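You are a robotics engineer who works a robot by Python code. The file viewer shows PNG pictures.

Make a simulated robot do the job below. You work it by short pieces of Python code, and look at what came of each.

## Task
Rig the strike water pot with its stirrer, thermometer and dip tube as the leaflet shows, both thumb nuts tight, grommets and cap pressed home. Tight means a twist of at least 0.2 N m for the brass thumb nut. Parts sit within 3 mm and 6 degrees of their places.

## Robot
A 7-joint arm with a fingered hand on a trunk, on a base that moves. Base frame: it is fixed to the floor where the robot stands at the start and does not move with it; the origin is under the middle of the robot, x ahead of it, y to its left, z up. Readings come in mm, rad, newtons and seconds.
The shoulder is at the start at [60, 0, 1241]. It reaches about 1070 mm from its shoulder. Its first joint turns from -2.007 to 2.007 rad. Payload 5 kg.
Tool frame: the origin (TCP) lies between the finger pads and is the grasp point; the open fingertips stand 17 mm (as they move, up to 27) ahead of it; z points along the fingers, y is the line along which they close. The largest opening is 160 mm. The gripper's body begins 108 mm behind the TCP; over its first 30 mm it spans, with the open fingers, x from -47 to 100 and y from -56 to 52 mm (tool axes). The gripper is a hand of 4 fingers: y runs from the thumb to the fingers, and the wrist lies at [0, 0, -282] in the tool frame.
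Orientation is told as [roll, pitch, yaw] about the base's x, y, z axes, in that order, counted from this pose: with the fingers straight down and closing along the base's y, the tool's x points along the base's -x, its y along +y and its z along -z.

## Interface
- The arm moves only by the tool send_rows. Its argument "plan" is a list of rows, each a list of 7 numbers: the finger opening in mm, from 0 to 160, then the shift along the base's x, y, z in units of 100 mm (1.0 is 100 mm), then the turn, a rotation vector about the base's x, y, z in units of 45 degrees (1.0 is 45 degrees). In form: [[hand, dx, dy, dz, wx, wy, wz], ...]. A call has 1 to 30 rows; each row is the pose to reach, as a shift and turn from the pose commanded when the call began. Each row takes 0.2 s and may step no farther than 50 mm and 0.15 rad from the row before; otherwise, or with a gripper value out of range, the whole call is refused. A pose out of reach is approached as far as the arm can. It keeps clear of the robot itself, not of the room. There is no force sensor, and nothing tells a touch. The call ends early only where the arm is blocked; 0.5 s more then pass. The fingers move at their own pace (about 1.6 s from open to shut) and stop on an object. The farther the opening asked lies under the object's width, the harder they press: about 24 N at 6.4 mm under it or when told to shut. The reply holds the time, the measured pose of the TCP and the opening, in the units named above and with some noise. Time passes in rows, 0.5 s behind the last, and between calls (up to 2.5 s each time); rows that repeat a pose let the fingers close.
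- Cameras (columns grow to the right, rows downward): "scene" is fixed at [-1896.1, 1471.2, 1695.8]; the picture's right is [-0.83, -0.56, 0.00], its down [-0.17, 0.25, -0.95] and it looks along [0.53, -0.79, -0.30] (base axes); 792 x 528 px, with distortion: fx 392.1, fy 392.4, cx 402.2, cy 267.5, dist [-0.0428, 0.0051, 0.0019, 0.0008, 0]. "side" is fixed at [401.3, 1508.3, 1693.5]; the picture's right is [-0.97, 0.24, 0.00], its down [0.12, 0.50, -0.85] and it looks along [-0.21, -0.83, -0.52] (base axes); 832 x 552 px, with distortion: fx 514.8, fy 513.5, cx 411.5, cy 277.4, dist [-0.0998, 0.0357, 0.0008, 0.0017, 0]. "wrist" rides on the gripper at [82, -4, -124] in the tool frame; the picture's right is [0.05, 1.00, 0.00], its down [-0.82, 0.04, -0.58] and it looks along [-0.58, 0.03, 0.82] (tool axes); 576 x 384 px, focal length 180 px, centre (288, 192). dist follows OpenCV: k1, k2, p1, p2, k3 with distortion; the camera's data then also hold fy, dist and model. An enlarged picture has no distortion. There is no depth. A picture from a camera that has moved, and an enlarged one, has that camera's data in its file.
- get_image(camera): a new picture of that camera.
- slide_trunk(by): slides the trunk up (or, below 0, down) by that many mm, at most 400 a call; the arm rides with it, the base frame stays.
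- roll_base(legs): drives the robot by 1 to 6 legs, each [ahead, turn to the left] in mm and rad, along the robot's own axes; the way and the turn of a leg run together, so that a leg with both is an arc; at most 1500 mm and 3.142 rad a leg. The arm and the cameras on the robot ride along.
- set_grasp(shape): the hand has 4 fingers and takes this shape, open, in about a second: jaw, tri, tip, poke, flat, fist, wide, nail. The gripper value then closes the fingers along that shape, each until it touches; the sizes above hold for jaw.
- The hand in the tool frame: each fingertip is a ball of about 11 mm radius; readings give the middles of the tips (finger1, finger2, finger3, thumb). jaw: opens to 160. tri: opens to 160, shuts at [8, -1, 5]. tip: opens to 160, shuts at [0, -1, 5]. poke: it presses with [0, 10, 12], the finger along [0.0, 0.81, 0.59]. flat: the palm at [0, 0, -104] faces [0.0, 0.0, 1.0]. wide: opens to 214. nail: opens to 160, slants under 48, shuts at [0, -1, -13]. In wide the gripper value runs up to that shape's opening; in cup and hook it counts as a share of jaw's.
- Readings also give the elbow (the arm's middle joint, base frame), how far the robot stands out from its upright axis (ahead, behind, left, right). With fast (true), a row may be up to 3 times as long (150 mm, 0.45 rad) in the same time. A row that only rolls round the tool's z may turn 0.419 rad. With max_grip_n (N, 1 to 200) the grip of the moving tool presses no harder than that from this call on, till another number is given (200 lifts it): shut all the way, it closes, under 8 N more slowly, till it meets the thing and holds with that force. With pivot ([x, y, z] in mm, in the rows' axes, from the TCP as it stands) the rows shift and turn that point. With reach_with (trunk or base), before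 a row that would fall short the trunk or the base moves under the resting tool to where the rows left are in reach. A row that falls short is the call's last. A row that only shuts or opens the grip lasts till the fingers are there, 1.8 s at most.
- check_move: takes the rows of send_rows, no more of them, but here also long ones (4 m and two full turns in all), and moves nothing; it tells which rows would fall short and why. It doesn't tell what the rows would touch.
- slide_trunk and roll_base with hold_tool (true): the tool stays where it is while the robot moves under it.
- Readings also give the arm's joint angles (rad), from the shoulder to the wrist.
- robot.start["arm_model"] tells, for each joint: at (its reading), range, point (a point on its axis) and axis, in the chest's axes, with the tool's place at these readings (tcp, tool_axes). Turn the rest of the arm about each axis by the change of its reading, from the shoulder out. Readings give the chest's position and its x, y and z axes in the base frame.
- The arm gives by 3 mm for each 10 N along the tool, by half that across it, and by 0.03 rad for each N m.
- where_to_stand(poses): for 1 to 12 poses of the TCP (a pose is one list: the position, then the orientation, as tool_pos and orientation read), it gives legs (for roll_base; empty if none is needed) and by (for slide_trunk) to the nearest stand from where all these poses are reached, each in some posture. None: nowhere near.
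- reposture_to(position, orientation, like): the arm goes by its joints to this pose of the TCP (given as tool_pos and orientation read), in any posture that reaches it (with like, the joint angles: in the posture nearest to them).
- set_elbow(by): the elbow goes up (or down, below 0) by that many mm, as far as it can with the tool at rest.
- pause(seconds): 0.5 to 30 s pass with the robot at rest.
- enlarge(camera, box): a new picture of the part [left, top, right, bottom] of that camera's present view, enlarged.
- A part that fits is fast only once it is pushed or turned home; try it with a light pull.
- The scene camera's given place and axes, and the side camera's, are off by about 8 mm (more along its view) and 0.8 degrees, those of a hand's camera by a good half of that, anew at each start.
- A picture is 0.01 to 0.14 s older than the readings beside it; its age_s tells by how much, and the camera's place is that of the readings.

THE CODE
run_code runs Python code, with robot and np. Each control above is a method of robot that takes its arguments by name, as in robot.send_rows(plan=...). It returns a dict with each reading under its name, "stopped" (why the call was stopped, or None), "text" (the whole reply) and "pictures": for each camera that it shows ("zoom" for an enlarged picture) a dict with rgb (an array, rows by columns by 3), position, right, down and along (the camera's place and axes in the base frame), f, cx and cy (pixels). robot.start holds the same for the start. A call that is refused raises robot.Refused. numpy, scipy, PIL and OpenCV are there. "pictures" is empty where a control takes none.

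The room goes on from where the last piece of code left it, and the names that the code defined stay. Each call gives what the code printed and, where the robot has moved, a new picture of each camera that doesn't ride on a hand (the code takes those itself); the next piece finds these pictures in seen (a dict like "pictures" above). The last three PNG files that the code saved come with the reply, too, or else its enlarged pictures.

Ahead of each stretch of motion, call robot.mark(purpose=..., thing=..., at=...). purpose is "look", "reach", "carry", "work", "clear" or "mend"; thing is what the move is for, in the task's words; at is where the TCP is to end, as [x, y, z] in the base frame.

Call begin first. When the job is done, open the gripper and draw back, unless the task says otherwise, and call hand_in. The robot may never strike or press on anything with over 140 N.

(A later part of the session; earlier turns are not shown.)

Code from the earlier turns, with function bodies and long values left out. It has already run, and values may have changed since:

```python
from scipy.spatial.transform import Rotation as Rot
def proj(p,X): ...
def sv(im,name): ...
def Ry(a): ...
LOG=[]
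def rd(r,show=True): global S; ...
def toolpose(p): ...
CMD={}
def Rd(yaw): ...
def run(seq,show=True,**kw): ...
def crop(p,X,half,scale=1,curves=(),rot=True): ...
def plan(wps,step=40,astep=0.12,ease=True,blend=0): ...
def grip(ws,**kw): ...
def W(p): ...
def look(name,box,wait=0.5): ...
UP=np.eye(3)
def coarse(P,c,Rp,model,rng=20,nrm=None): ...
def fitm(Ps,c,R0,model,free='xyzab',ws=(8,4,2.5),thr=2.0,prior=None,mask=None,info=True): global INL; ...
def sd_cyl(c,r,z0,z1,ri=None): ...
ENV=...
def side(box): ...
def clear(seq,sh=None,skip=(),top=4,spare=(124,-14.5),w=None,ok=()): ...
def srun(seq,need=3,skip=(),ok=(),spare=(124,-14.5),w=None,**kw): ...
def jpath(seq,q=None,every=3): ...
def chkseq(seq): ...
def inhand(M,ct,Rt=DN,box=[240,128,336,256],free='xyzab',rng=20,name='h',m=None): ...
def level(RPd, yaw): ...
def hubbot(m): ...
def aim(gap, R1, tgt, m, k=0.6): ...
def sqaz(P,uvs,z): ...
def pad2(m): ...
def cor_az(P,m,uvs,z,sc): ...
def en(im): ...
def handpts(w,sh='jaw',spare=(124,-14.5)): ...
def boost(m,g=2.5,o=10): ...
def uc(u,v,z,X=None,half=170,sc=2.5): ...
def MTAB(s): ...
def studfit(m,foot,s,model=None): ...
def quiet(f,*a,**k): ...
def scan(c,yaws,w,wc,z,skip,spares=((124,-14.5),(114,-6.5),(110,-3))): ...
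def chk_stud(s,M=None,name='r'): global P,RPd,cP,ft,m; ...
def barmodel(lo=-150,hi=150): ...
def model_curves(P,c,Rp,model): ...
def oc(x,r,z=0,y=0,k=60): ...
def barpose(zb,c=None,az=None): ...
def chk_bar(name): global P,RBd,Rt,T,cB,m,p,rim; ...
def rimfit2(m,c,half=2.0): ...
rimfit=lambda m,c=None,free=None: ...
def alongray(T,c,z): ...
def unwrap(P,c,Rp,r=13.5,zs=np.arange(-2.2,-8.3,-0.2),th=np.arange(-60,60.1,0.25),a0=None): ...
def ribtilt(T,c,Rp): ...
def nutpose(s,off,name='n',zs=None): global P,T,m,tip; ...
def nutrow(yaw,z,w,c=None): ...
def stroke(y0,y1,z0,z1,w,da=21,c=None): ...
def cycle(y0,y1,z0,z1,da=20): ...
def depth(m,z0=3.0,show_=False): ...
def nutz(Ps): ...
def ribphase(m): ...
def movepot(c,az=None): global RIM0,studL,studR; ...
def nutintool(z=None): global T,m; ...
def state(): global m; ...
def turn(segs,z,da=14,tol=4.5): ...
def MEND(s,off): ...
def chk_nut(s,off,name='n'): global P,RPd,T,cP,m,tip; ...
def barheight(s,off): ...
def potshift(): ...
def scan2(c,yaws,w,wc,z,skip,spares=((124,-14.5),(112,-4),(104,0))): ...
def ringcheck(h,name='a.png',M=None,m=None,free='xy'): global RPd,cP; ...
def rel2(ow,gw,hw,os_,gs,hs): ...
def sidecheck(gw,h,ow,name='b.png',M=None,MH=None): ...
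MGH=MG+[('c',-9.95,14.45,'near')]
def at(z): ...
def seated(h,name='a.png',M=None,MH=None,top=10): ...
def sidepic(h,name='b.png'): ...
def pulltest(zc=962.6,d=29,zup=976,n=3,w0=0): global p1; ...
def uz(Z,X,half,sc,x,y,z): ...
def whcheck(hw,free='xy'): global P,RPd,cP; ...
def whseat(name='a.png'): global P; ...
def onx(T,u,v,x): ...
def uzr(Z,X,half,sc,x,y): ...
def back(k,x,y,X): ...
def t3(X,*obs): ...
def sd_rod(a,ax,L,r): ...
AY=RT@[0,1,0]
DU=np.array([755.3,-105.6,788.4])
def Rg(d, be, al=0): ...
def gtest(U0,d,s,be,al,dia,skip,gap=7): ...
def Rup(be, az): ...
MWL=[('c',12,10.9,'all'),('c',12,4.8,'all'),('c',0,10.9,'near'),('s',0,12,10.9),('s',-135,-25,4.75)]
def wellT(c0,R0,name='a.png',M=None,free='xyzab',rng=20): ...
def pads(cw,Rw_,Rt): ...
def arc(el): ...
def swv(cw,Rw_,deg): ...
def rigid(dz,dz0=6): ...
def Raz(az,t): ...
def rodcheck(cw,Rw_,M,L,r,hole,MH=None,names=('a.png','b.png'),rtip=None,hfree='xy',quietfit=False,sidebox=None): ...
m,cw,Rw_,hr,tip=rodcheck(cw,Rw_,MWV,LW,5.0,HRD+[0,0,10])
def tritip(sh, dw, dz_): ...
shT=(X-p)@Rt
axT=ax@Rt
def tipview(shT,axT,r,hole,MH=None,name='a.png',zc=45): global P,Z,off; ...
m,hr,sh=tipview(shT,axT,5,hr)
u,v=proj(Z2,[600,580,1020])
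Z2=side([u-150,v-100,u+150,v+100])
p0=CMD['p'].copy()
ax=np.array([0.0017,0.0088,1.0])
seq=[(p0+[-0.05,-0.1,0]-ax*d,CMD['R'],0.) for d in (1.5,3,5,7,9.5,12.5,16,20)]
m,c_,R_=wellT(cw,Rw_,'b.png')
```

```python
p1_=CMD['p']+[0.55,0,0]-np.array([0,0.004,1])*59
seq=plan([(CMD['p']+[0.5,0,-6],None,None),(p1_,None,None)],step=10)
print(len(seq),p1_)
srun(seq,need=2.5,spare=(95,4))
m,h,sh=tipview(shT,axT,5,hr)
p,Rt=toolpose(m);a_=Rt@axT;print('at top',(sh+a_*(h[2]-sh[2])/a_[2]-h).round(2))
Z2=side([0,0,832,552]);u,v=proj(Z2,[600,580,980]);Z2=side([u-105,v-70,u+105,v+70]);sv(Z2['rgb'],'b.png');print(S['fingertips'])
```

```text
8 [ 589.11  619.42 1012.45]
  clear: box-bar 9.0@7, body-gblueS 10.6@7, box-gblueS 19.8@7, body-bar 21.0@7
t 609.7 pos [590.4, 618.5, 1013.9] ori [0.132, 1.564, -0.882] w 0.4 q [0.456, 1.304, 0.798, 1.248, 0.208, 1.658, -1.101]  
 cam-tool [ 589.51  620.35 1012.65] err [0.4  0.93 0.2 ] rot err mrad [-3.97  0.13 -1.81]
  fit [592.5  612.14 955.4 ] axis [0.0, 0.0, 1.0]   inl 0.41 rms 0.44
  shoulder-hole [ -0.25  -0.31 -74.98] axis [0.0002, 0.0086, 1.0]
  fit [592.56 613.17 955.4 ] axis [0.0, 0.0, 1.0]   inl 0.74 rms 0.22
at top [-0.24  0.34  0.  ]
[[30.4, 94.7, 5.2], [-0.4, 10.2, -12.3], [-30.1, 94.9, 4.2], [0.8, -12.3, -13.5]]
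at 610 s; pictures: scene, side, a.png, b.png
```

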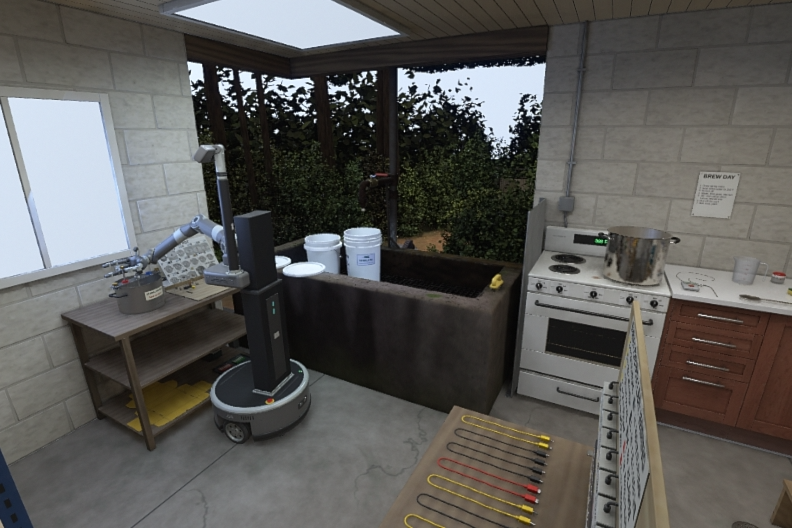

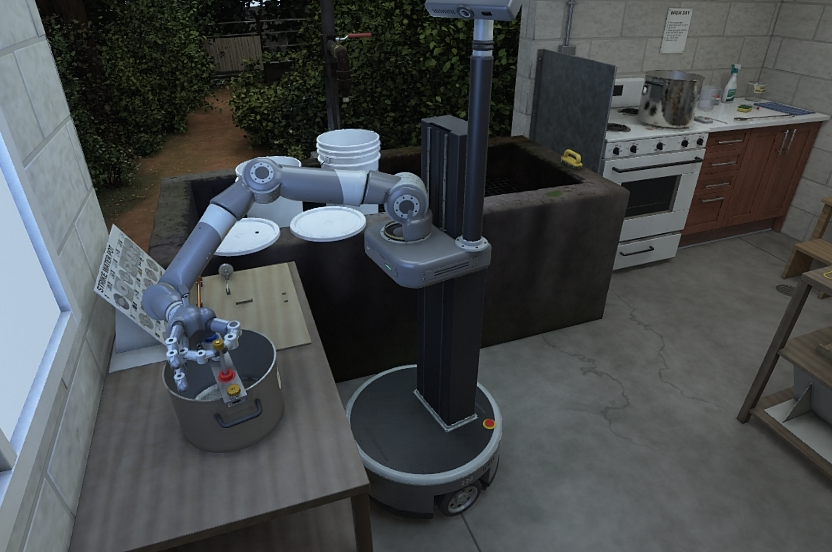

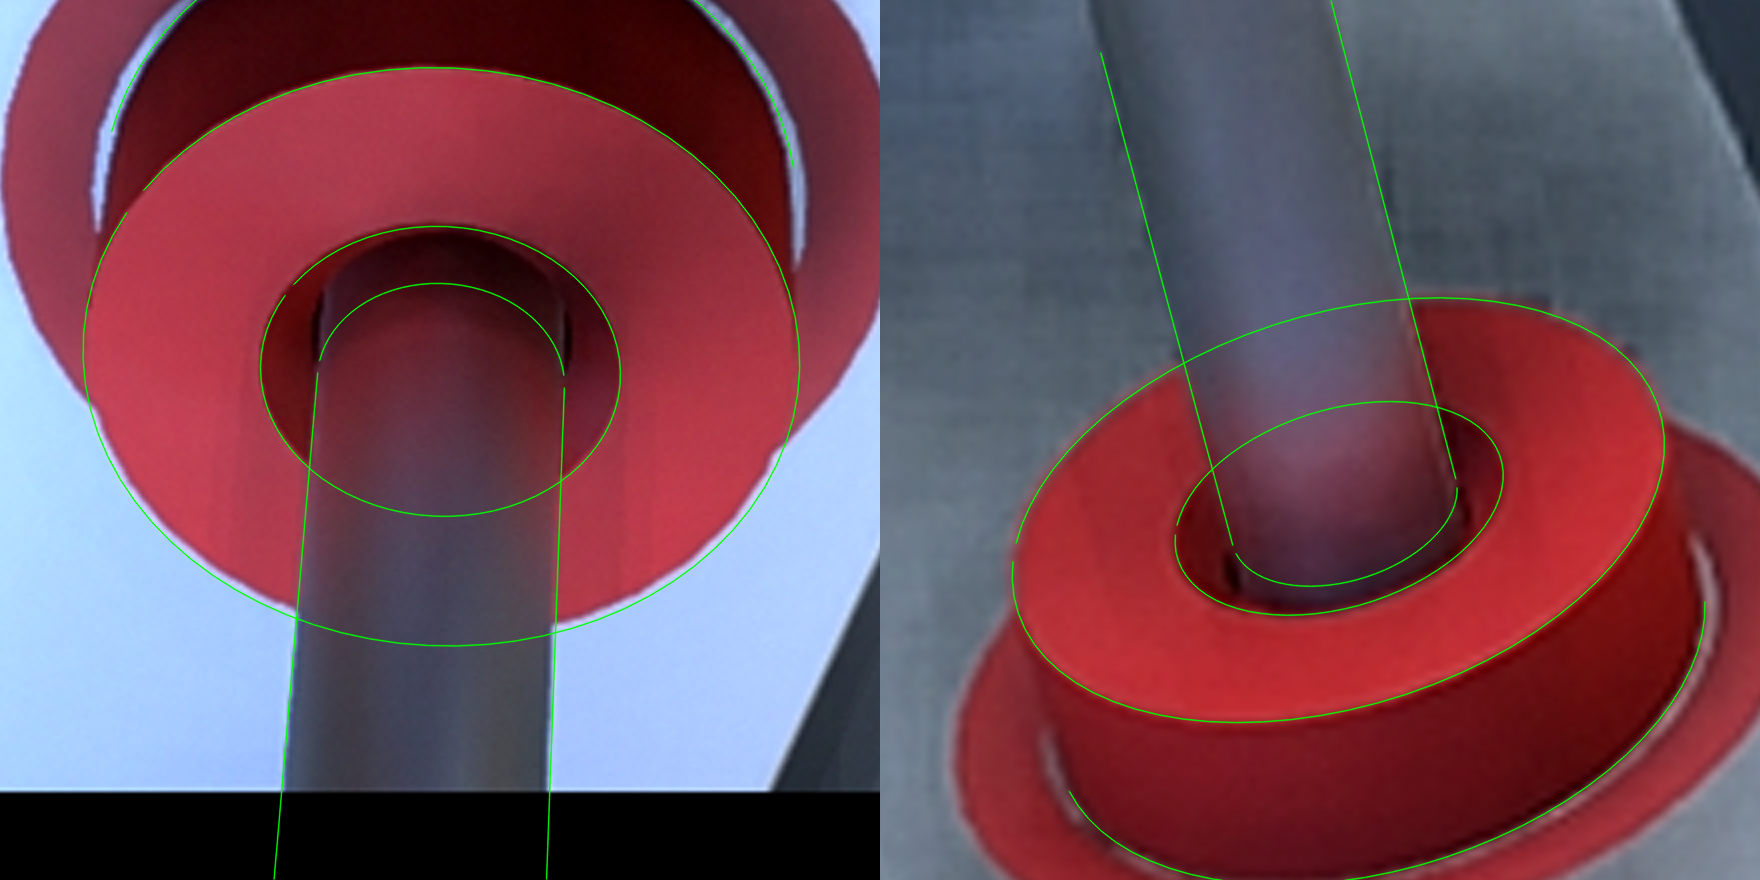

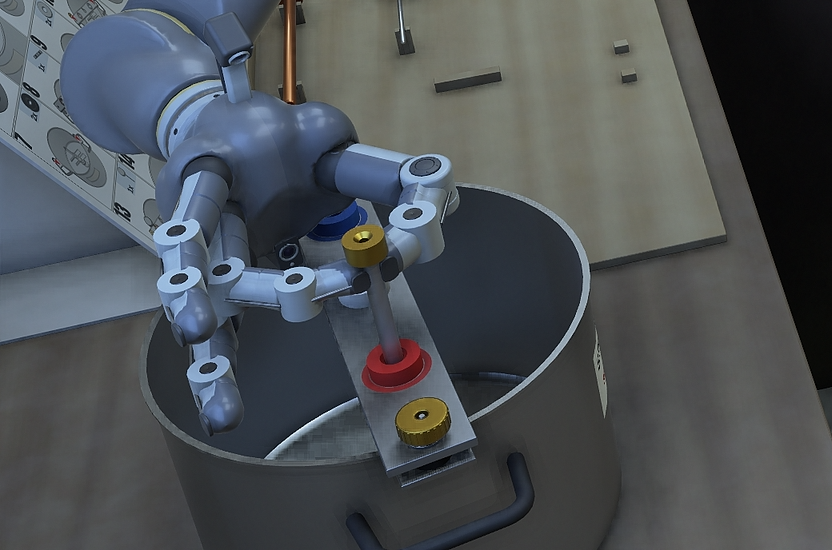

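```python
R0_=CMD['R'].copy();p0=CMD['p'].copy();pv=np.array([0,-1.1,-12.8]);c0=p0+R0_@pv;fw=R0_[:,2].copy();fw[2]=0
def ride(pit,zend,n,w,fwd=2.5):
    out=[]
    for t in np.arange(1,n+1)/n:
        s=t*t*(3-2*t);s2=min(1,1.15*t);s2=s2*s2*(3-2*s2)
        R=R0_@Ry(pit*s2);c=c0+fw*fwd*s+[0,0,(zend-c0[2])*s];out.append((c-R@pv,R,w))
    return out
for pit in (25,35,45):
    sq_=ride(pit,970.0,9,13.);print(pit,sq_[-1][1][:,2].round(2));clear(sq_,spare=(95,4),top=7);clear(sq_,spare=(124,-14.5),top=4)
print(list(ENV))
```

```text
25 [-0.48  0.77  0.42]
  clear: wrist-pot -40.1@5, wrist-handleR0 -36.4@6, wrist-handleR1 -32.5@5, body-bar -22.4@5, body-gblueS -19.2@6, wrist-bar -18.0@4, th-bar -15.6@6
  clear: wrist-pot -40.1@5, wrist-handleR0 -36.4@6, wrist-handleR1 -32.5@5, body-bar -22.4@5
35 [-0.44  0.7   0.57]
  clear: wrist-pot -48.8@8, wrist-handleR0 -38.7@4, wrist-handleR1 -31.2@4, body-bar -22.5@4, wrist-bar -18.0@3, body-gblueS -17.7@4, body-shaft -16.1@8
  clear: wrist-pot -48.8@8, wrist-handleR0 -38.7@4, wrist-handleR1 -31.2@4, body-bar -22.5@4
45 [-0.38  0.6   0.7 ]
  clear: wrist-pot -49.0@6, wrist-table -39.1@8, wrist-handleR0 -32.7@3, wrist-handleR1 -30.7@3, body-bar -23.0@4, body-shaft -22.9@6, th-bar -17.9@4
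  clear: wrist-pot -49.0@6, wrist-table -39.1@8, wrist-handleR0 -32.7@3, wrist-handleR1 -30.7@3
['table', 'board', 'rail', 'pot', 'crA', 'crB', 'crC', 'crD', 'crank', 'knob', 'cap', 'therm', 'dial', 'dip', 'handleR0', 'handleR1', 'handleR2', 'tabR', 'studR', 'handleL0', 'handleL1', 'handleL2', 'tabL', 'studL', 'leaflet', 'thcA', 'shaft', 'wall', 'bar', 'sup1', 'sup-1', 'nutSR', 'nutSL', 'gblueS', 'gredS', 'gwhS', 'dipc', 'barb', 'dcrA', 'dcrB', 'boss', 'thcB', 'blk1', 'blk2']
at 610 s; pictures: none, as the robot has not moved
```

```python
for pit in (-25,-35,-45):
    sq_=ride(pit,970.0,9,13.);print(pit,sq_[-1][1][:,2].round(2));clear(sq_,spare=(95,4),top=7);clear(sq_,spare=(124,-14.5),top=4)
sq_=ride(-35,970.0,9,13.);print(chkseq(sq_))
```

```text
-25 [-0.48  0.77 -0.43]
  clear: f3-pot -2.0@8, th-gredS 3.5@8, f2-gredS 4.2@8, box-bar 9.8@0, body-gblueS 11.7@0, th-bar 13.1@8, f2-bar 14.0@8
  clear: th-gredS 3.5@8, f2-gredS 4.2@8, box-bar 9.8@0, f3-pot 10.2@8
-35 [-0.43  0.69 -0.58]
  clear: f3-pot -3.2@8, th-gredS 3.7@8, f2-gredS 4.1@8, box-bar 10.7@0, body-gblueS 12.8@0, th-bar 13.3@8, f2-bar 13.9@8
  clear: th-gredS 3.7@8, f2-gredS 4.1@8, box-bar 10.7@0, body-gblueS 12.8@0
-45 [-0.37  0.6  -0.71]
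  clear: f3-pot -4.1@8, th-gredS 3.9@8, f2-gredS 4.1@8, box-bar 11.5@0, th-bar 13.5@8, body-gblueS 13.8@0, f2-bar 13.9@8
  clear: th-gredS 3.9@8, f2-gredS 4.1@8, box-bar 11.5@0, th-bar 13.5@8
every row is in reach
fingertips at the last pose, as now bent (base frame): [[657.0, 687.0, 985.0], [602.0, 616.0, 970.0], [676.0, 658.0, 936.0], [583.0, 602.0, 971.0]]
None
at 610 s; pictures: scene, side
```

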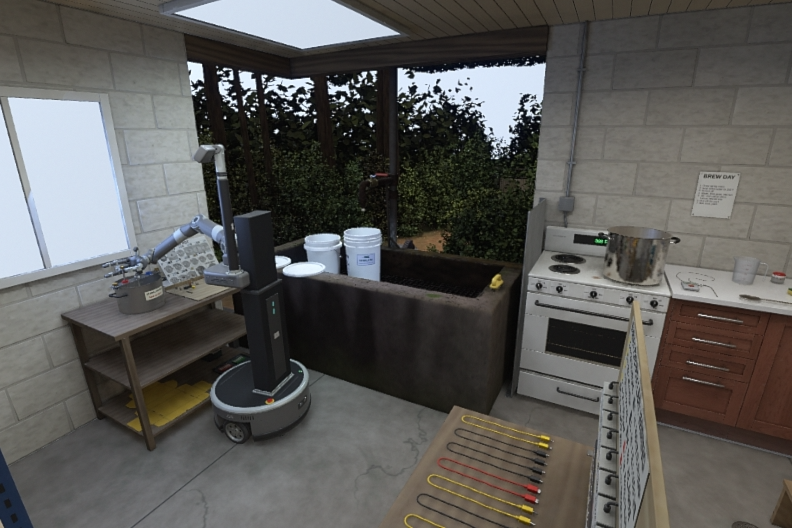

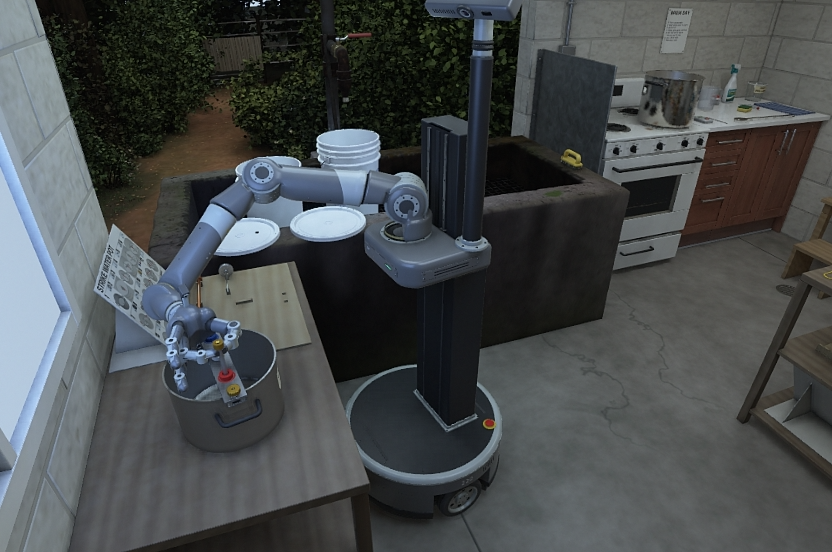

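```python
robot.mark(purpose='carry',thing='thermowell',at=[587,622,968])
grip([5,9,13,13]);print(S['fingertips'])
m,c_,R_=wellT(cw+[-4,0,0],Rw_,'a.png');print(c_,R_[:,2])
Z2=side([u-105,v-70,u+105,v+70]);sv(Z2['rgb'],'b.png')
```

```text
t 611.8 pos [590.4, 618.5, 1014.1] ori [0.139, 1.562, -0.875] w 14.8 q [0.456, 1.304, 0.798, 1.25, 0.208, 1.658, -1.1]  
 cam-tool [ 589.46  620.33 1012.79] err [0.34 0.91 0.34] rot err mrad [-4.31 -0.21 -1.97]
[[29.9, 123.1, -14.1], [0.6, 16.9, -11.5], [-30.0, 123.4, -13.9], [0.4, -22.2, -13.7]]
  fit [ 9.02 -4.08 -3.57] axis [0.999, 0.003, 0.052]   inl 0.27 rms 0.42
[ 9.02 -4.08 -3.57] [1.   0.   0.05]
at 612 s; pictures: scene, side, a.png, b.png
```

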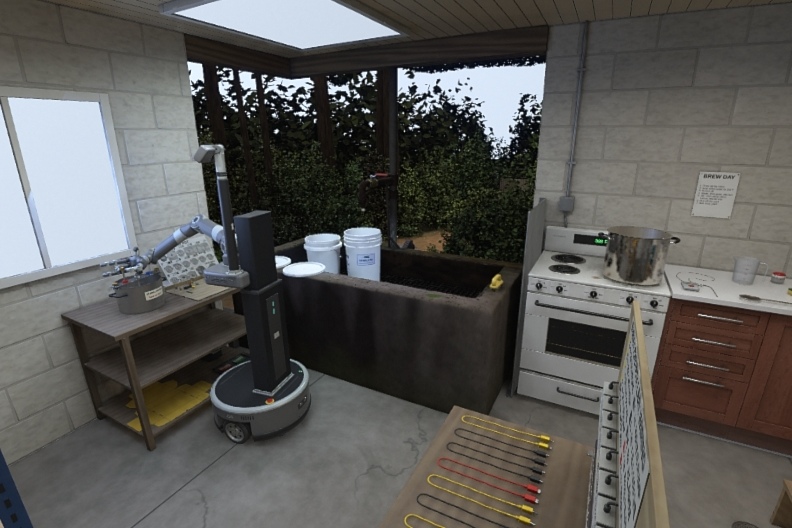

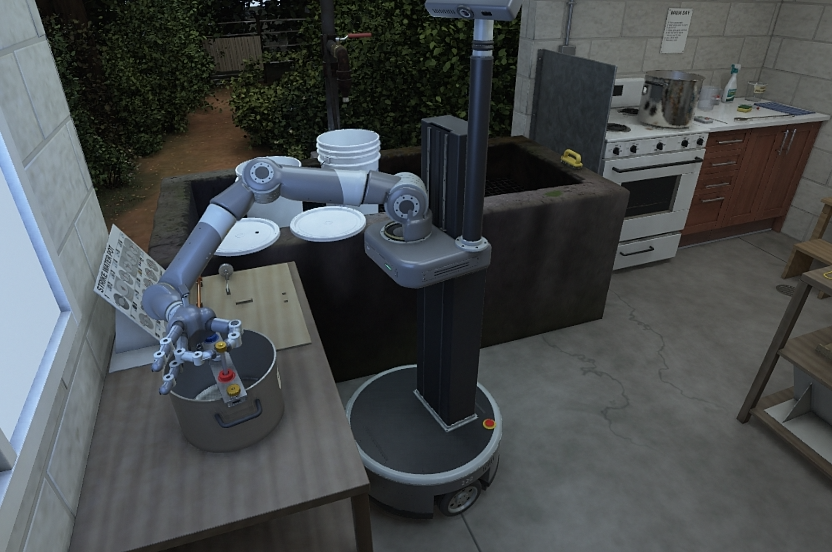

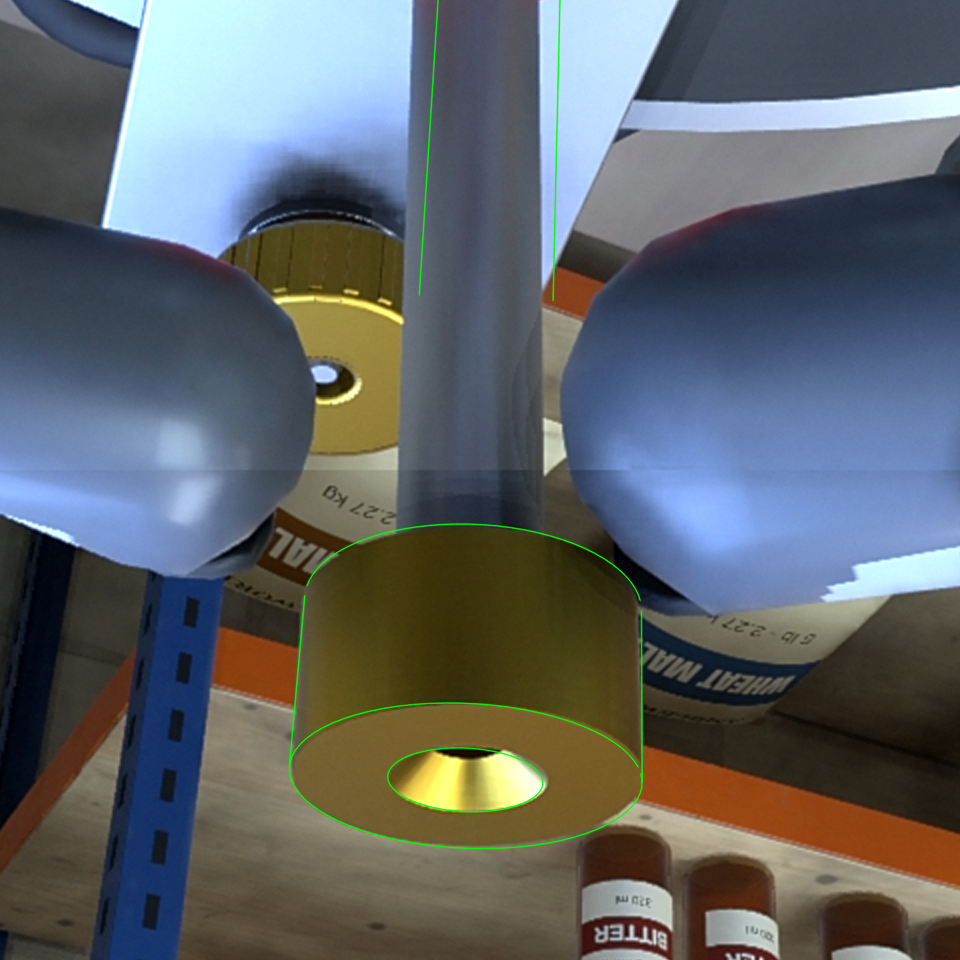

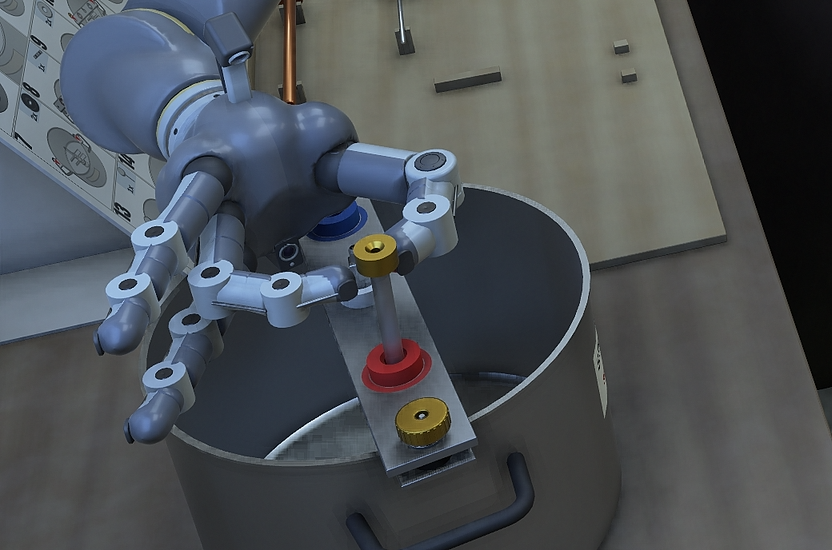

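```python
def ride(pit,zend,n,w,fwd=2.5):
    out=[]
    for t in np.arange(1,n+1)/n:
        s=t*t*(3-2*t);s2=min(1,1.15*t);s2=s2*s2*(3-2*s2)
        R=R0_@Ry(pit*s2);c=c0+fw*(fwd*s+3.5*np.sin(np.pi*t**0.6))+[0,0,(zend-c0[2])*s];out.append((c-R@pv,R,w))
    return out
sq_=ride(-20,970.5,10,13.,3.5)
srun(sq_,need=2.5,spare=(123,-14))
print(S['fingertips'])
m=look('h',[240,96,336,288],0);P=W(m);sv(crop(boost(P,1.4),hr+[0,0,20],240,2),'a.png')
Z2=side([u-60,v-30,u+60,v+50]);sv(Z2['rgb'],'b.png')
```

```text
clear: th-gredS 3.8@9, f2-gredS 4.6@9, f3-pot 8.3@9, box-bar 9.0@0
t 614.3 pos [587.8, 622.0, 966.2] ori [0.008, 1.219, -1.004] w 13.8 q [0.386, 1.155, 0.682, 1.314, 0.171, 1.452, -0.979]  
 cam-tool [587.69 620.49 964.37] err [-0.01 -1.24 -1.7 ] rot err mrad [3.   3.22 0.  ]
[[30.1, 124.0, -15.1], [0.6, 16.9, -11.5], [-29.1, 123.5, -13.3], [0.2, -19.9, -14.2]]
at 614 s; pictures: scene, side, a.png, b.png
```

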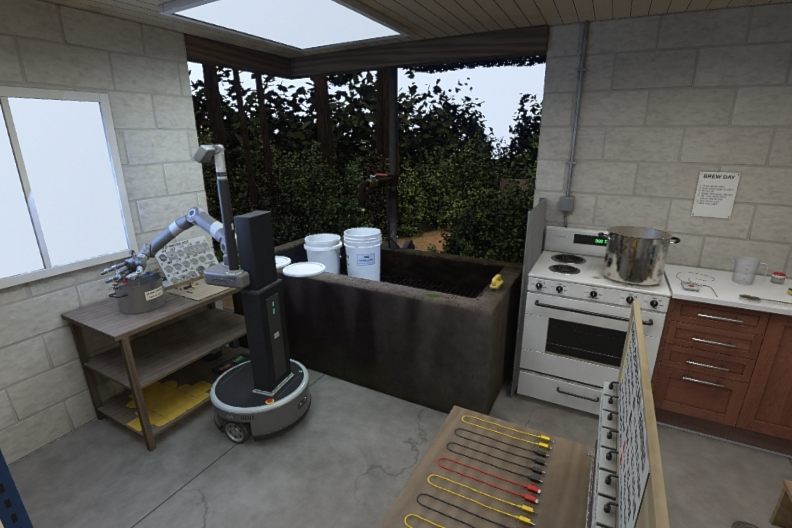

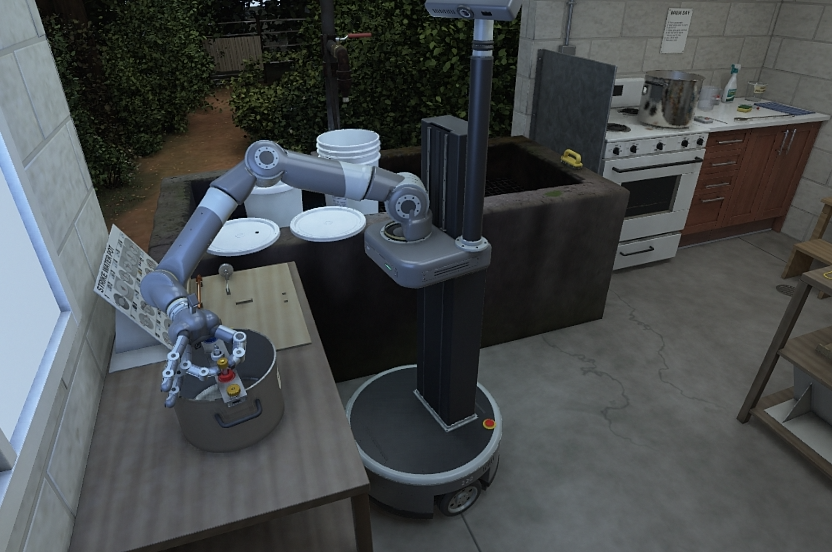

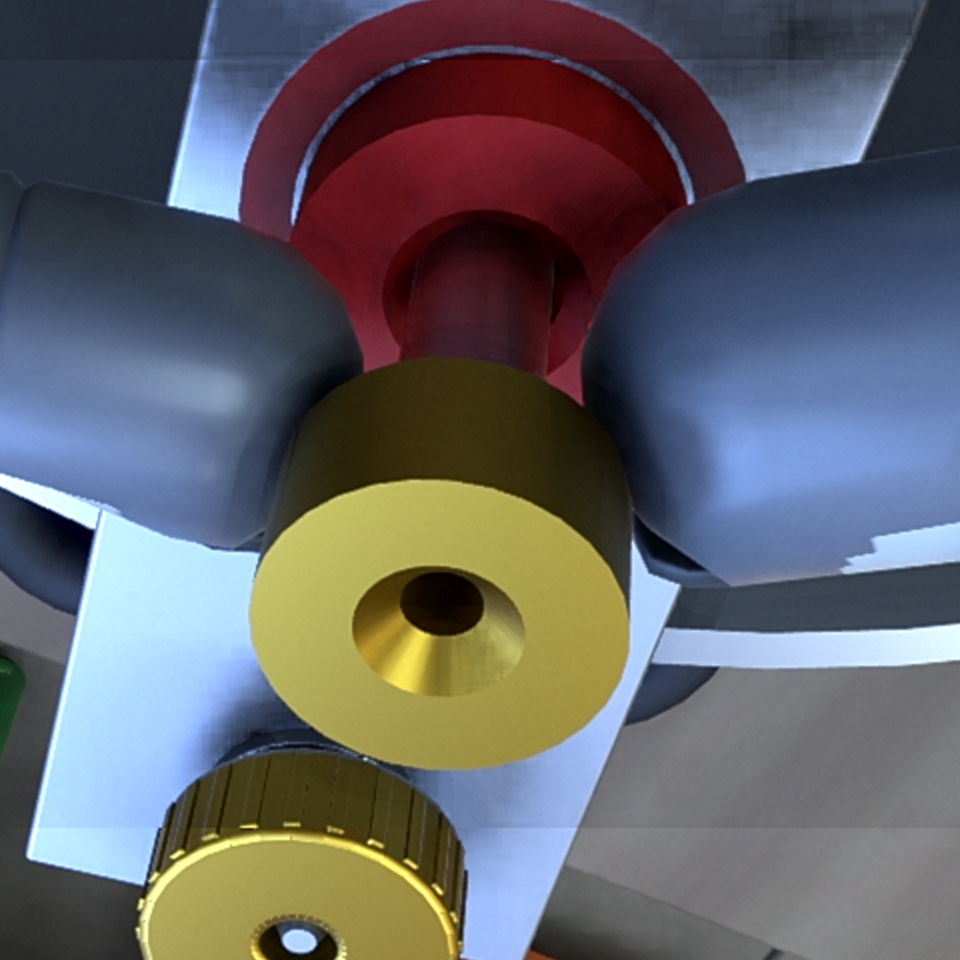

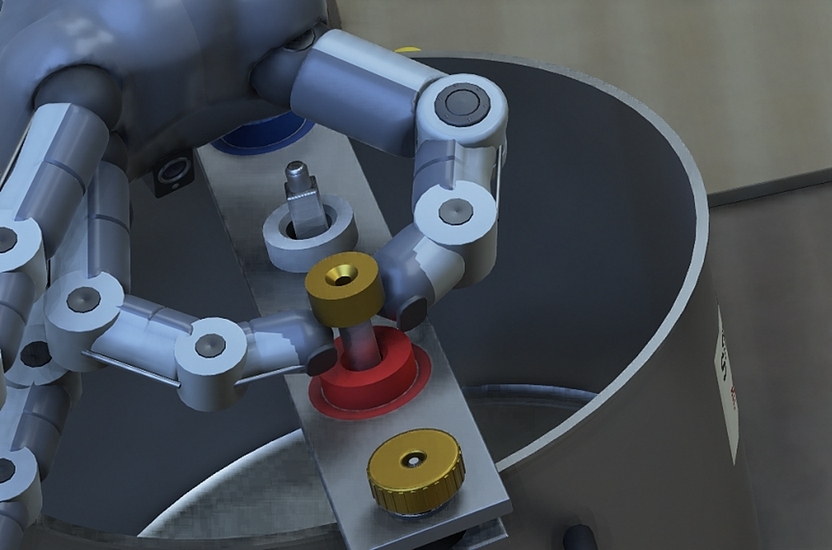

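```python
robot.mark(purpose='clear',thing='thermowell',at=[588,622,966])
seq=[(CMD['p'],CMD['R'],w) for w in (18,23,28,36)]
srun(seq,need=2,spare=(123,-14))
m=look('h',[240,128,336,320],0);P=W(m)
print(MWL)
MWS=[('c',12,10.9),('c',12,4.8),('s',0,12,10.9)]
try:
    c_,R_=fitm(P,coarse(P,hr,UP,MWL[:0]+[x for x in MWL if not(x[0]=='s' and x[1]<0)],14),UP,[x for x in MWL if not(x[0]=='s' and x[1]<0)],free='xyz',ws=(4,2))
    h,_=fitm(P,coarse(P,hr,UP,MGH,14),UP,MGH,free='xy',ws=(3,2));print(c_-h)
    cur=model_curves(P,c_,UP,[x for x in MWL if not(x[0]=='s' and x[1]<0)])+model_curves(P,h,UP,MGH)
except Exception as e: print(e);cur=[]
sv(crop(boost(P,1.4),hr+[0,0,5],240,2,cur),'a.png')
Z2=side([u-45,v-5,u+45,v+55]);sv(Z2['rgb'],'b.png')
```

```text
clear: th-gredS 4.7@0, f2-gredS 5.4@0, f3-pot 8.3@0, th-shaft 11.6@0
t 616.3 pos [587.9, 622.0, 966.4] ori [0.009, 1.221, -1.004] w 33.4 q [0.386, 1.154, 0.682, 1.314, 0.171, 1.452, -0.979]  
 cam-tool [587.74 620.49 964.65] err [ 0.04 -1.23 -1.41] rot err mrad [ 2.96  2.91 -0.16]
[('c', 12, 10.9, 'all'), ('c', 12, 4.8, 'all'), ('c', 0, 10.9, 'near'), ('s', 0, 12, 10.9), ('s', -135, -25, 4.75)]
  fit [592.15 612.31 954.41] axis [0.0, 0.0, 1.0]   inl 0.51 rms 0.41
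  fit [592.18 611.64 955.4 ] axis [0.0, 0.0, 1.0]   inl 0.28 rms 0.43
[-0.03  0.67 -0.99]
at 616 s; pictures: scene, side, a.png, b.png
```

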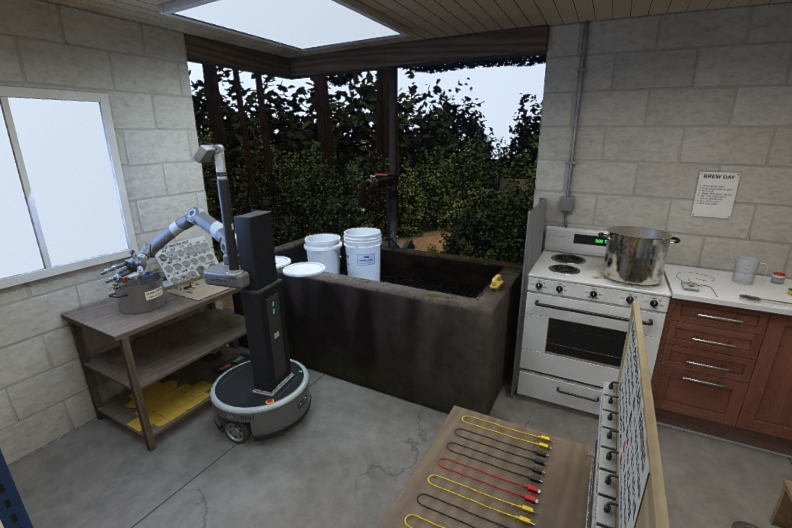

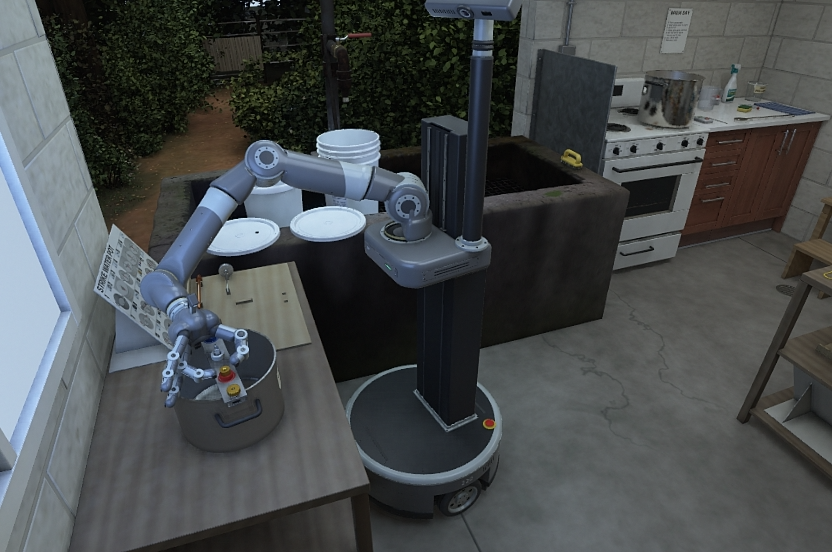

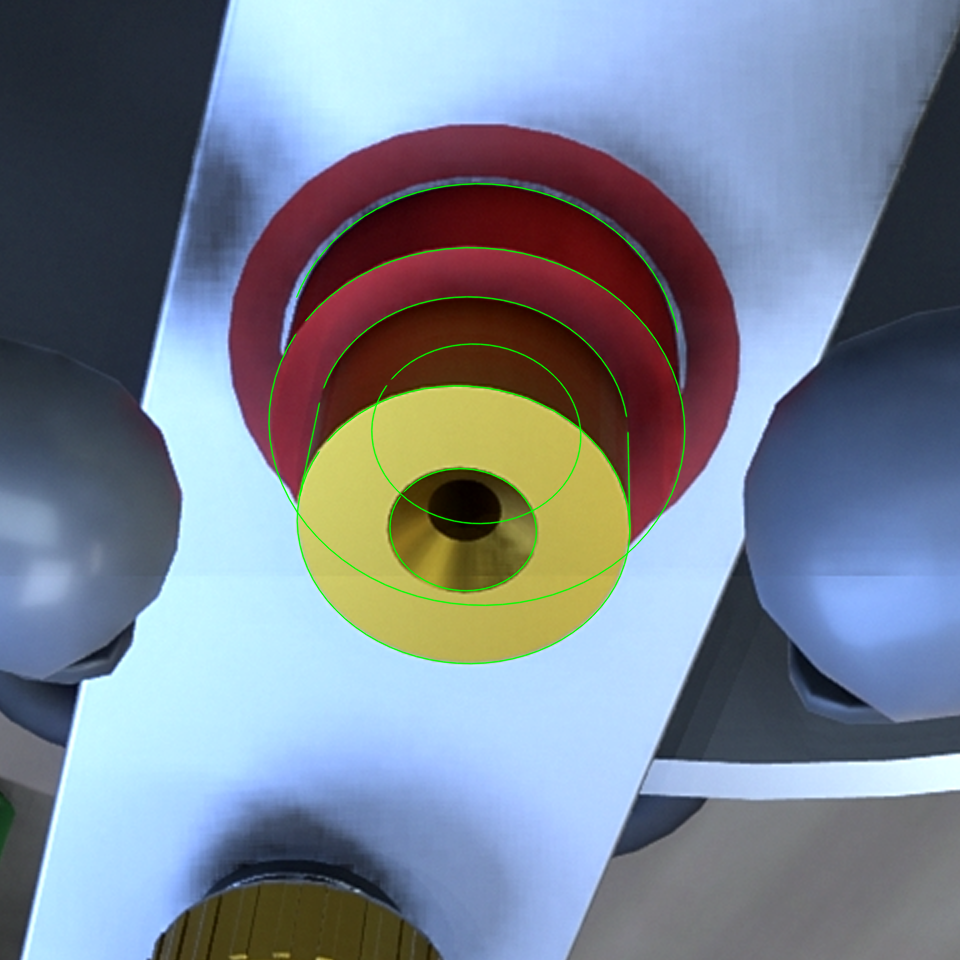

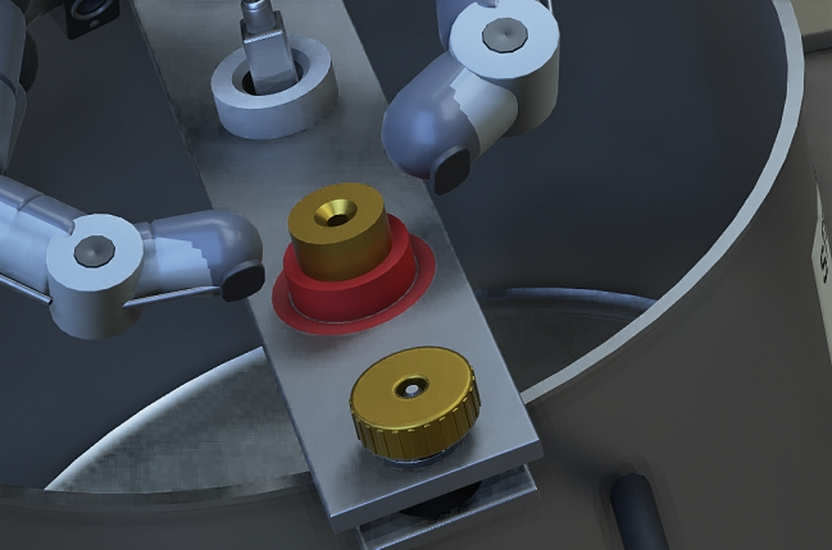

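```python
ENV['well']=sd_cyl([591,613],11,955,967.5)
for s in (60,):
  for al in (-8,-12,-16,-20,12):
    for w in (14,17):
        R=Rg(AY,0,al);c=DU+AY*s;p=c-R@np.array([0,-1,5.])
        print(s,al,w,end=' ');clear([(p,R,w)],sh='jaw',skip=('dip',),top=5)
print(Rg(AY,0,-16).round(2))
# fingertip readings logged in jaw at small openings
for r in LOG:
    ft=np.array(r['fingertips'])
    if abs(ft[0,1]-ft[1,1])<6 and r['width']<30: print(r['clock'],r['width'],ft.tolist())
```

```text
60 -8 14   clear: th-rail 0.8@0, f3-board 5.2@0, f2-board 5.2@0, f1-board 5.2@0, f1-dcrA 7.2@0
60 -8 17   clear: th-rail -0.2@0, f3-board 5.0@0, f2-board 5.0@0, f1-board 5.0@0, f1-dcrA 8.0@0
60 -12 14   clear: th-rail 2.1@0, f3-board 4.0@0, f2-board 4.0@0, f1-board 4.0@0, f1-dcrA 7.1@0
60 -12 17   clear: th-rail 0.9@0, f3-board 3.7@0, f2-board 3.7@0, f1-board 3.7@0, f1-dcrA 7.8@0
60 -16 14   clear: f3-board 2.7@0, f2-board 2.7@0, f1-board 2.7@0, th-rail 3.2@0, f1-dcrA 6.9@0
60 -16 17   clear: th-rail 2.1@0, f3-board 2.3@0, f2-board 2.3@0, f1-board 2.3@0, f1-dcrA 7.6@0
60 -20 14   clear: f3-board 1.5@0, f2-board 1.5@0, f1-board 1.5@0, th-rail 4.3@0, f1-dcrA 6.8@0
60 -20 17   clear: f3-board 1.0@0, f2-board 1.0@0, f1-board 1.0@0, th-rail 3.0@0, f3-table 7.0@0
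60 12 14   clear: th-rail -7.1@0, th-board 4.9@0, th-leaflet 5.7@0, f1-dcrA 7.5@0, th-table 10.9@0
60 12 17   clear: th-rail -8.3@0, th-board 4.6@0, th-leaflet 5.2@0, f1-dcrA 8.2@0, th-table 10.6@0
[[ 0.1  -0.96  0.27]
 [-0.99 -0.1   0.03]
 [ 0.   -0.28 -0.96]]
24.2 28.4 [[29.1, 23.9, 5.5], [0.3, 28.0, 7.7], [-30.4, 25.2, 5.5], [0.1, -27.1, 3.8]]
24.7 28.4 [[29.1, 23.9, 5.5], [0.3, 28.0, 7.7], [-30.4, 25.2, 5.5], [0.1, -27.1, 3.8]]
26.4 28.4 [[29.1, 23.9, 5.5], [0.3, 28.0, 7.7], [-30.4, 25.2, 5.5], [0.1, -27.1, 3.8]]
26.9 28.4 [[29.1, 23.9, 5.5], [0.3, 28.0, 7.7], [-30.4, 25.2, 5.5], [0.1, -27.1, 3.8]]
28.2 28.4 [[29.1, 23.9, 5.5], [0.3, 28.0, 7.7], [-30.4, 25.2, 5.5], [0.1, -27.1, 3.8]]
28.7 28.4 [[29.1, 23.9, 5.5], [0.3, 28.0, 7.7], [-30.4, 25.2, 5.5], [0.1, -27.1, 3.8]]
29.8 28.4 [[29.1, 23.9, 5.5], [0.3, 28.0, 7.7], [-30.4, 25.2, 5.5], [0.1, -27.1, 3.8]]
30.5 28.4 [[29.1, 23.9, 5.5], [0.3, 28.0, 7.7], [-30.4, 25.2, 5.5], [0.1, -27.1, 3.8]]
86.2 22.1 [[30.3, 21.2, 5.4], [-0.2, 22.0, 6.1], [-30.4, 20.8, 5.7], [-0.1, -24.2, 4.2]]
87.9 11.8 [[30.3, 11.6, 5.3], [0.6, 16.4, 6.4], [-29.4, 12.9, 4.8], [0.7, -11.0, 0.9]]
89.1 10.9 [[30.3, 11.6, 5.3], [0.6, 16.4, 6.4], [-30.3, 11.4, 4.2], [0.7, -11.0, 0.9]]
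124.7 20.0 [[29.9, 19.4, 6.2], [-0.4, 22.9, 6.0], [-29.2, 20.1, 6.6], [0.5, -20.5, 3.4]]
200.3 23.2 [[30.0, 19.3, 4.6], [0.8, 23.1, 6.0], [-30.2, 20.6, 5.1], [0.8, -22.0, 2.8]]
201.4 22.9 [[30.0, 19.3, 4.6], [0.8, 23.1, 6.0], [-29.9, 20.0, 6.5], [0.1, -21.7, 4.3]]
at 616 s; pictures: none, as the robot has not moved
```

```python
RD=Rg(AY,0,-15);cD=DU+AY*60;gD=cD-RD@np.array([0,-0.5,4.6]);hovD=gD-RD[:,2]*55
save=dict(CMD)
s1=plan([(CMD['p']+[6,-10,50],None,60.)],step=25)
clear(s1,spare=(124,-14.5))
CMD.update(p=s1[-1][0],R=s1[-1][1],w=160.)
clear([(CMD['p'],CMD['R'],160.)],sh='jaw')
wp=[([612,520,1050],Raz(112,52),120.),([635,400,1050],Raz(88,30),80.),([670,220,1010],Raz(35,10),40.),([705,40,930],Raz(-30,5),15.),(gD-RD[:,2]*100,RD,15.),(hovD,RD,15.)]
s2=plan(wp,step=45,astep=0.14,blend=40);print(len(s2));clear(s2,sh='jaw',top=6)
jp=jpath(s1+s2)
CMD.update(save)
```

```text
clear: f3-pot 17.0@0, th-shaft 17.5@0, box-bar 19.6@0, th-well 19.7@0
  clear: 
53
  clear: th-gblueS 29.5@10, th-shaft 29.6@7, f3-shaft 98.0@6, f2-shaft 104.0@7, f1-shaft 115.3@7, body-shaft 119.6@6
[[ 0.4   1.09  0.7   1.32  0.16  1.5  -0.95]
 [ 0.41  1.06  0.72  1.29  0.06  1.54 -1.07]
 [ 0.43  1.    0.77  1.28 -0.12  1.55 -1.34]
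 [ 0.49  0.92  0.83  1.35 -0.23  1.47 -1.6 ]
 [ 0.59  0.83  0.92  1.47 -0.29  1.31 -1.84]
 [ 0.68  0.67  0.92  1.62 -0.32  1.16 -1.84]
 [ 0.62  0.49  0.74  1.7  -0.42  1.12 -1.52]
 [ 0.56  0.48  0.57  1.68 -0.51  1.18 -1.21]
 [ 0.49  0.54  0.4   1.59 -0.63  1.3  -0.92]
 [ 0.51  0.63  0.29  1.49 -0.62  1.36 -0.68]
 [ 0.55  0.73  0.19  1.38 -0.56  1.41 -0.46]
 [ 0.6   0.85  0.11  1.23 -0.49  1.47 -0.24]
 [ 0.63  0.87  0.06  1.22 -0.36  1.44  0.06]
 [ 0.65  0.86 -0.    1.25 -0.21  1.35  0.39]
 [ 0.65  0.84 -0.06  1.32 -0.04  1.24  0.73]
 [ 0.62  0.81 -0.14  1.4   0.12  1.1   1.07]
 [ 0.57  0.79 -0.23  1.48  0.27  0.97  1.42]
 [ 0.48  0.79 -0.35  1.53  0.4   0.86  1.79]
 [ 0.46  0.88 -0.36  1.5   0.49  0.77  1.93]]
at 616 s; pictures: none, as the robot has not moved
```

```python
for i in range(1,len(s2),3):
    a,b=s2[i-1],s2[i];R=b[1];print(i,b[0].round(0),round(np.linalg.norm(b[0]-a[0]),1),round(Rot.from_matrix(b[1]@a[1].T).magnitude(),3),R[:,0].round(2),R[:,2].round(2))
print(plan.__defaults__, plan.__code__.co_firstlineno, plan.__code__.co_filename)
```

```text
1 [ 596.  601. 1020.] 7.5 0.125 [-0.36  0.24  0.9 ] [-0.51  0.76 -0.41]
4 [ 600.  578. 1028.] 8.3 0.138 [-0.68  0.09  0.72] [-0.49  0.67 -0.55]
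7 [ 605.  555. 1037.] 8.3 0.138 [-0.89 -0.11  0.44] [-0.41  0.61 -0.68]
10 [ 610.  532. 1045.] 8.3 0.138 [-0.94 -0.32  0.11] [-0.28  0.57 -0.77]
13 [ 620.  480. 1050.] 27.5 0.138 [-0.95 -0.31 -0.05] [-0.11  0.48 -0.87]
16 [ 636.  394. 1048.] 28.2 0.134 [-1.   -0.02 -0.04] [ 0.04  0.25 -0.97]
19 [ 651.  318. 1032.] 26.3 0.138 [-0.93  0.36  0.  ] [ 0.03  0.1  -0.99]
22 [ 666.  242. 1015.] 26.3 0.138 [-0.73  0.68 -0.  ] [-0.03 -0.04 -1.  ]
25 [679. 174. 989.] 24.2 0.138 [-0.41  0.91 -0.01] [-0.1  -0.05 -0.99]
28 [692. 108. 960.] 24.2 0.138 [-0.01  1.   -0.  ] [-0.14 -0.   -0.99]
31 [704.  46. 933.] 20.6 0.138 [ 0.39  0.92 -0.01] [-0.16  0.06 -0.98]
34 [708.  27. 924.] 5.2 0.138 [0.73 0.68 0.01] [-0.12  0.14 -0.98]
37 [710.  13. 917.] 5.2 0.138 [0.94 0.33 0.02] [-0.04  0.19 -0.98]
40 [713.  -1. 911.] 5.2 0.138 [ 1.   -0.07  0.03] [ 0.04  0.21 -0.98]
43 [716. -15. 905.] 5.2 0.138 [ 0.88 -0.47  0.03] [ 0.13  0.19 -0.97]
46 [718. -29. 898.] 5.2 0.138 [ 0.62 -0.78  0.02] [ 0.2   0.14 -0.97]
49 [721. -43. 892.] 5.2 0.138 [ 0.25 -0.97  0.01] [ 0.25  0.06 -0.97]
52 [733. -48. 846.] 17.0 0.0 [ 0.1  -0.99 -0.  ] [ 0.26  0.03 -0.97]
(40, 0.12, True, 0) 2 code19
at 616 s; pictures: none, as the robot has not moved
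```

```python
print(Rd(180).round(2),Raz(122,70).round(2),CMD['R'].round(2),sep='\n')
```

```text
[[-0.1   0.96 -0.26]
 [ 0.99  0.1  -0.03]
 [ 0.   -0.26 -0.97]]
[[-0.83 -0.39 -0.41]
 [-0.56  0.43  0.71]
 [-0.09  0.81 -0.57]]
[[-0.19  0.85 -0.5 ]
 [ 0.29  0.53  0.8 ]
 [ 0.94  0.   -0.35]]
at 616 s; pictures: none, as the robot has not moved
```

```python
RD=np.diag([-1.,1,-1])
import types,builtins,dis
G=globals();used={}
def gl(co):
    s={i.argval for i in dis.get_instructions(co) if i.opname=='LOAD_GLOBAL'}
    for c_ in co.co_consts:
        if isinstance(c_,types.CodeType): s|=gl(c_)
    return s
for n_,f_ in list(G.items()):
    if isinstance(f_,types.FunctionType) and f_.__code__.co_filename.startswith('code'):
        for g_ in gl(f_.__code__):
            if g_ in G and not callable(G[g_]) and not isinstance(G[g_],types.ModuleType): used.setdefault(g_,[]).append(n_)
print({k:v[:3] for k,v in used.items()})
print(Raz(122,70).round(2))
RDT=Rg(AY,0,-15);cD=DU+AY*60;gD=cD-RDT@np.array([0,-0.5,4.6]);hovD=gD-RDT[:,2]*55
save=dict(CMD)
s1=plan([(CMD['p']+[6,-10,50],None,60.)],step=25)
CMD.update(p=s1[-1][0],R=s1[-1][1],w=160.)
wp=[([612,520,1050],Raz(112,52),120.),([635,400,1050],Raz(88,30),80.),([670,220,1010],Raz(35,10),40.),([705,40,930],Raz(-30,5),15.),(gD-RDT[:,2]*100,RDT,15.),(hovD,RDT,15.)]
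s2=plan(wp,step=45,astep=0.14,blend=40);print(len(s2));clear(s2,sh='jaw',top=6)
jp=jpath(s1+s2)
CMD.update(save)
```

```text
{'save': ['enl'], 'robot': ['enl', 'zoom', 'cam'], 'T0': ['fk'], 'PT': ['fk'], 'RT0': ['fk'], 'Q0': ['fk'], 'AX': ['fk'], 'RD': ['Rori', 'oriR', 'Rd'], 'QR': ['ik'], 'LOG': ['rd', 'shot'], 'V': ['shot', 'ba', 'WE'], 'H3': ['un'], 'W3': ['un'], 'PREC': ['ba'], 'EXTRA': ['ba'], 'SAMEZ': ['ba'], 'RM': ['toolpose', 'intool'], 'PM': ['toolpose', 'intool'], 'CMD': ['sync', 'plan', 'rows_of'], 'D': ['intool', 'W'], 'INL': ['fitm', 'chk_nut', 'nutpose'], 'OBS': ['addobs'], 'E': ['WE'], 'S': ['chest', 'jpath', 'jsim'], 'RT': ['Rrod'], 'PTS': ['autoobs'], 'UP': ['autoobs', 'pad2', 'nutpose'], 'RAD': ['autoobs'], 'nx': ['arc1', 'rodguess', 'arc2'], 'ax': ['arc1'], 'g0': ['arc1'], 'EZ': ['arc1', 'push', 'push2'], 'piv': ['arc2'], 'off': ['arc2', 'tritip', 'tipview'], 'v0': ['arc2'], 'ENV': ['clear', 'setpot', '_sp'], 'SH': ['clear'], 'ay': ['push', 'push2', 'push3'], 'sB': ['push', 'push2', 'push3'], 'TH': ['push', 'push2', 'push3'], 'DS': ['side'], 'ZT': ['setpot', '_sp'], 'ZR': ['setpot', '_sp'], 'POT': ['setpot', '_sp'], 'U': ['_sp', 'movepot', 'whseat'], 'VV': ['_sp'], 'RP': ['_sp', 'studfit', 'chk_bar'], 'pg': ['raisepose'], 'lat': ['raisepose', 'rp'], 'F0': ['raisepose', 'rp', 'path'], 'th0': ['rp'], 'RC': ['rp', 'elev'], 'pC': ['rp'], 'ah': ['path'], 'F1': ['path'], 'az': ['elev'], 'colT': ['tcp_for'], 'axT': ['tcp_for'], 'TOPT': ['shaft_in_hand'], 'P': ['uc', 'chk_nut', 'nutpose'], 'MPAD2': ['padfit'], 'MPAD': ['padfit', 'padyaw'], 'RIM0': ['rimfit', 'barpose', 'movepot'], 'HB': ['hubbot', 'aim'], 'RPd': ['hubbot', 'aim', 'chk_stud'], 'cP': ['hubbot', 'about', 'aim'], 'STr': ['offs'], 'rim': ['offs', 'chk_bar'], 'CURL': ['fetch'], 'c': ['pad2'], 'p1':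 ['at'], 'MRUB': ['chk_stud'], 'ft': ['chk_stud'], 'm': ['chk_stud', 'chk_bar', 'chk_nut'], 'RBd': ['barpose', 'chk_bar'], 'cB': ['barpose', 'chk_bar'], 'PAZ': ['barpose', 'movepot'], 'T': ['chk_bar', 'chk_nut', 'nutintool'], 'p': ['chk_bar'], 'Rt': ['chk_bar'], 'MBAR': ['chk_bar'], 'BOXN': ['chk_nut', 'barheight'], 'MN3': ['chk_nut'], 'tip': ['chk_nut', 'nutpose', 'barheight'], 'NC': ['nutrow'], 'ax_c': ['nutrow'], 'MN': ['depth', 'ribphase', 'nutintool'], 'PB': ['potshift'], 'REF': ['potshift'], 'ZN': ['nutintool'], 'IM': ['state'], 'MGH': ['ringcheck', 'sidecheck', 'seated'], 'MRN': ['ringcheck', 'seated'], 'MRING': ['sidecheck'], 'MW': ['whcheck', 'whseat'], 'HRD': ['whseat'], 'hw': ['whseat'], 'BC': ['gtest', 'swv'], 'MWL': ['wellT'], 'pA': ['arc', 'rigid'], 'LP': ['arc'], 'uW': ['arc'], 'e0': ['arc'], 'R1': ['rigid'], 'axr': ['rigid'], 'TIP': ['rigid'], 'Z': ['tritip', 'tipview'], 'R0_': ['ride'], 'pv': ['ride'], 'c0': ['ride'], 'fw': ['ride']}
[[-0.18  0.85 -0.5 ]
 [ 0.29  0.53  0.8 ]
 [ 0.94 -0.   -0.34]]
32
  clear: 
[[ 0.4   1.09  0.7   1.32  0.16  1.5  -0.95]
 [ 0.47  0.9   0.65  1.45  0.18  1.42 -0.86]
 [ 0.53  0.6   0.52  1.65  0.19  1.24 -0.64]
 [ 0.48  0.42  0.36  1.77  0.14  1.08 -0.31]
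 [ 0.42  0.38  0.2   1.81  0.07  0.98  0.08]
 [ 0.32  0.4   0.03  1.78 -0.08  0.96  0.5 ]
 [ 0.29  0.47 -0.1   1.74 -0.09  0.94  0.83]
 [ 0.28  0.57 -0.22  1.67 -0.06  0.94  1.12]
 [ 0.29  0.7  -0.34  1.55 -0.01  1.    1.4 ]
 [ 0.36  0.74 -0.37  1.54  0.18  0.94  1.61]
 [ 0.41  0.78 -0.4   1.54  0.38  0.86  1.83]
 [ 0.45  0.89 -0.38  1.5   0.5   0.78  1.92]]
at 616 s; pictures: none, as the robot has not moved
```

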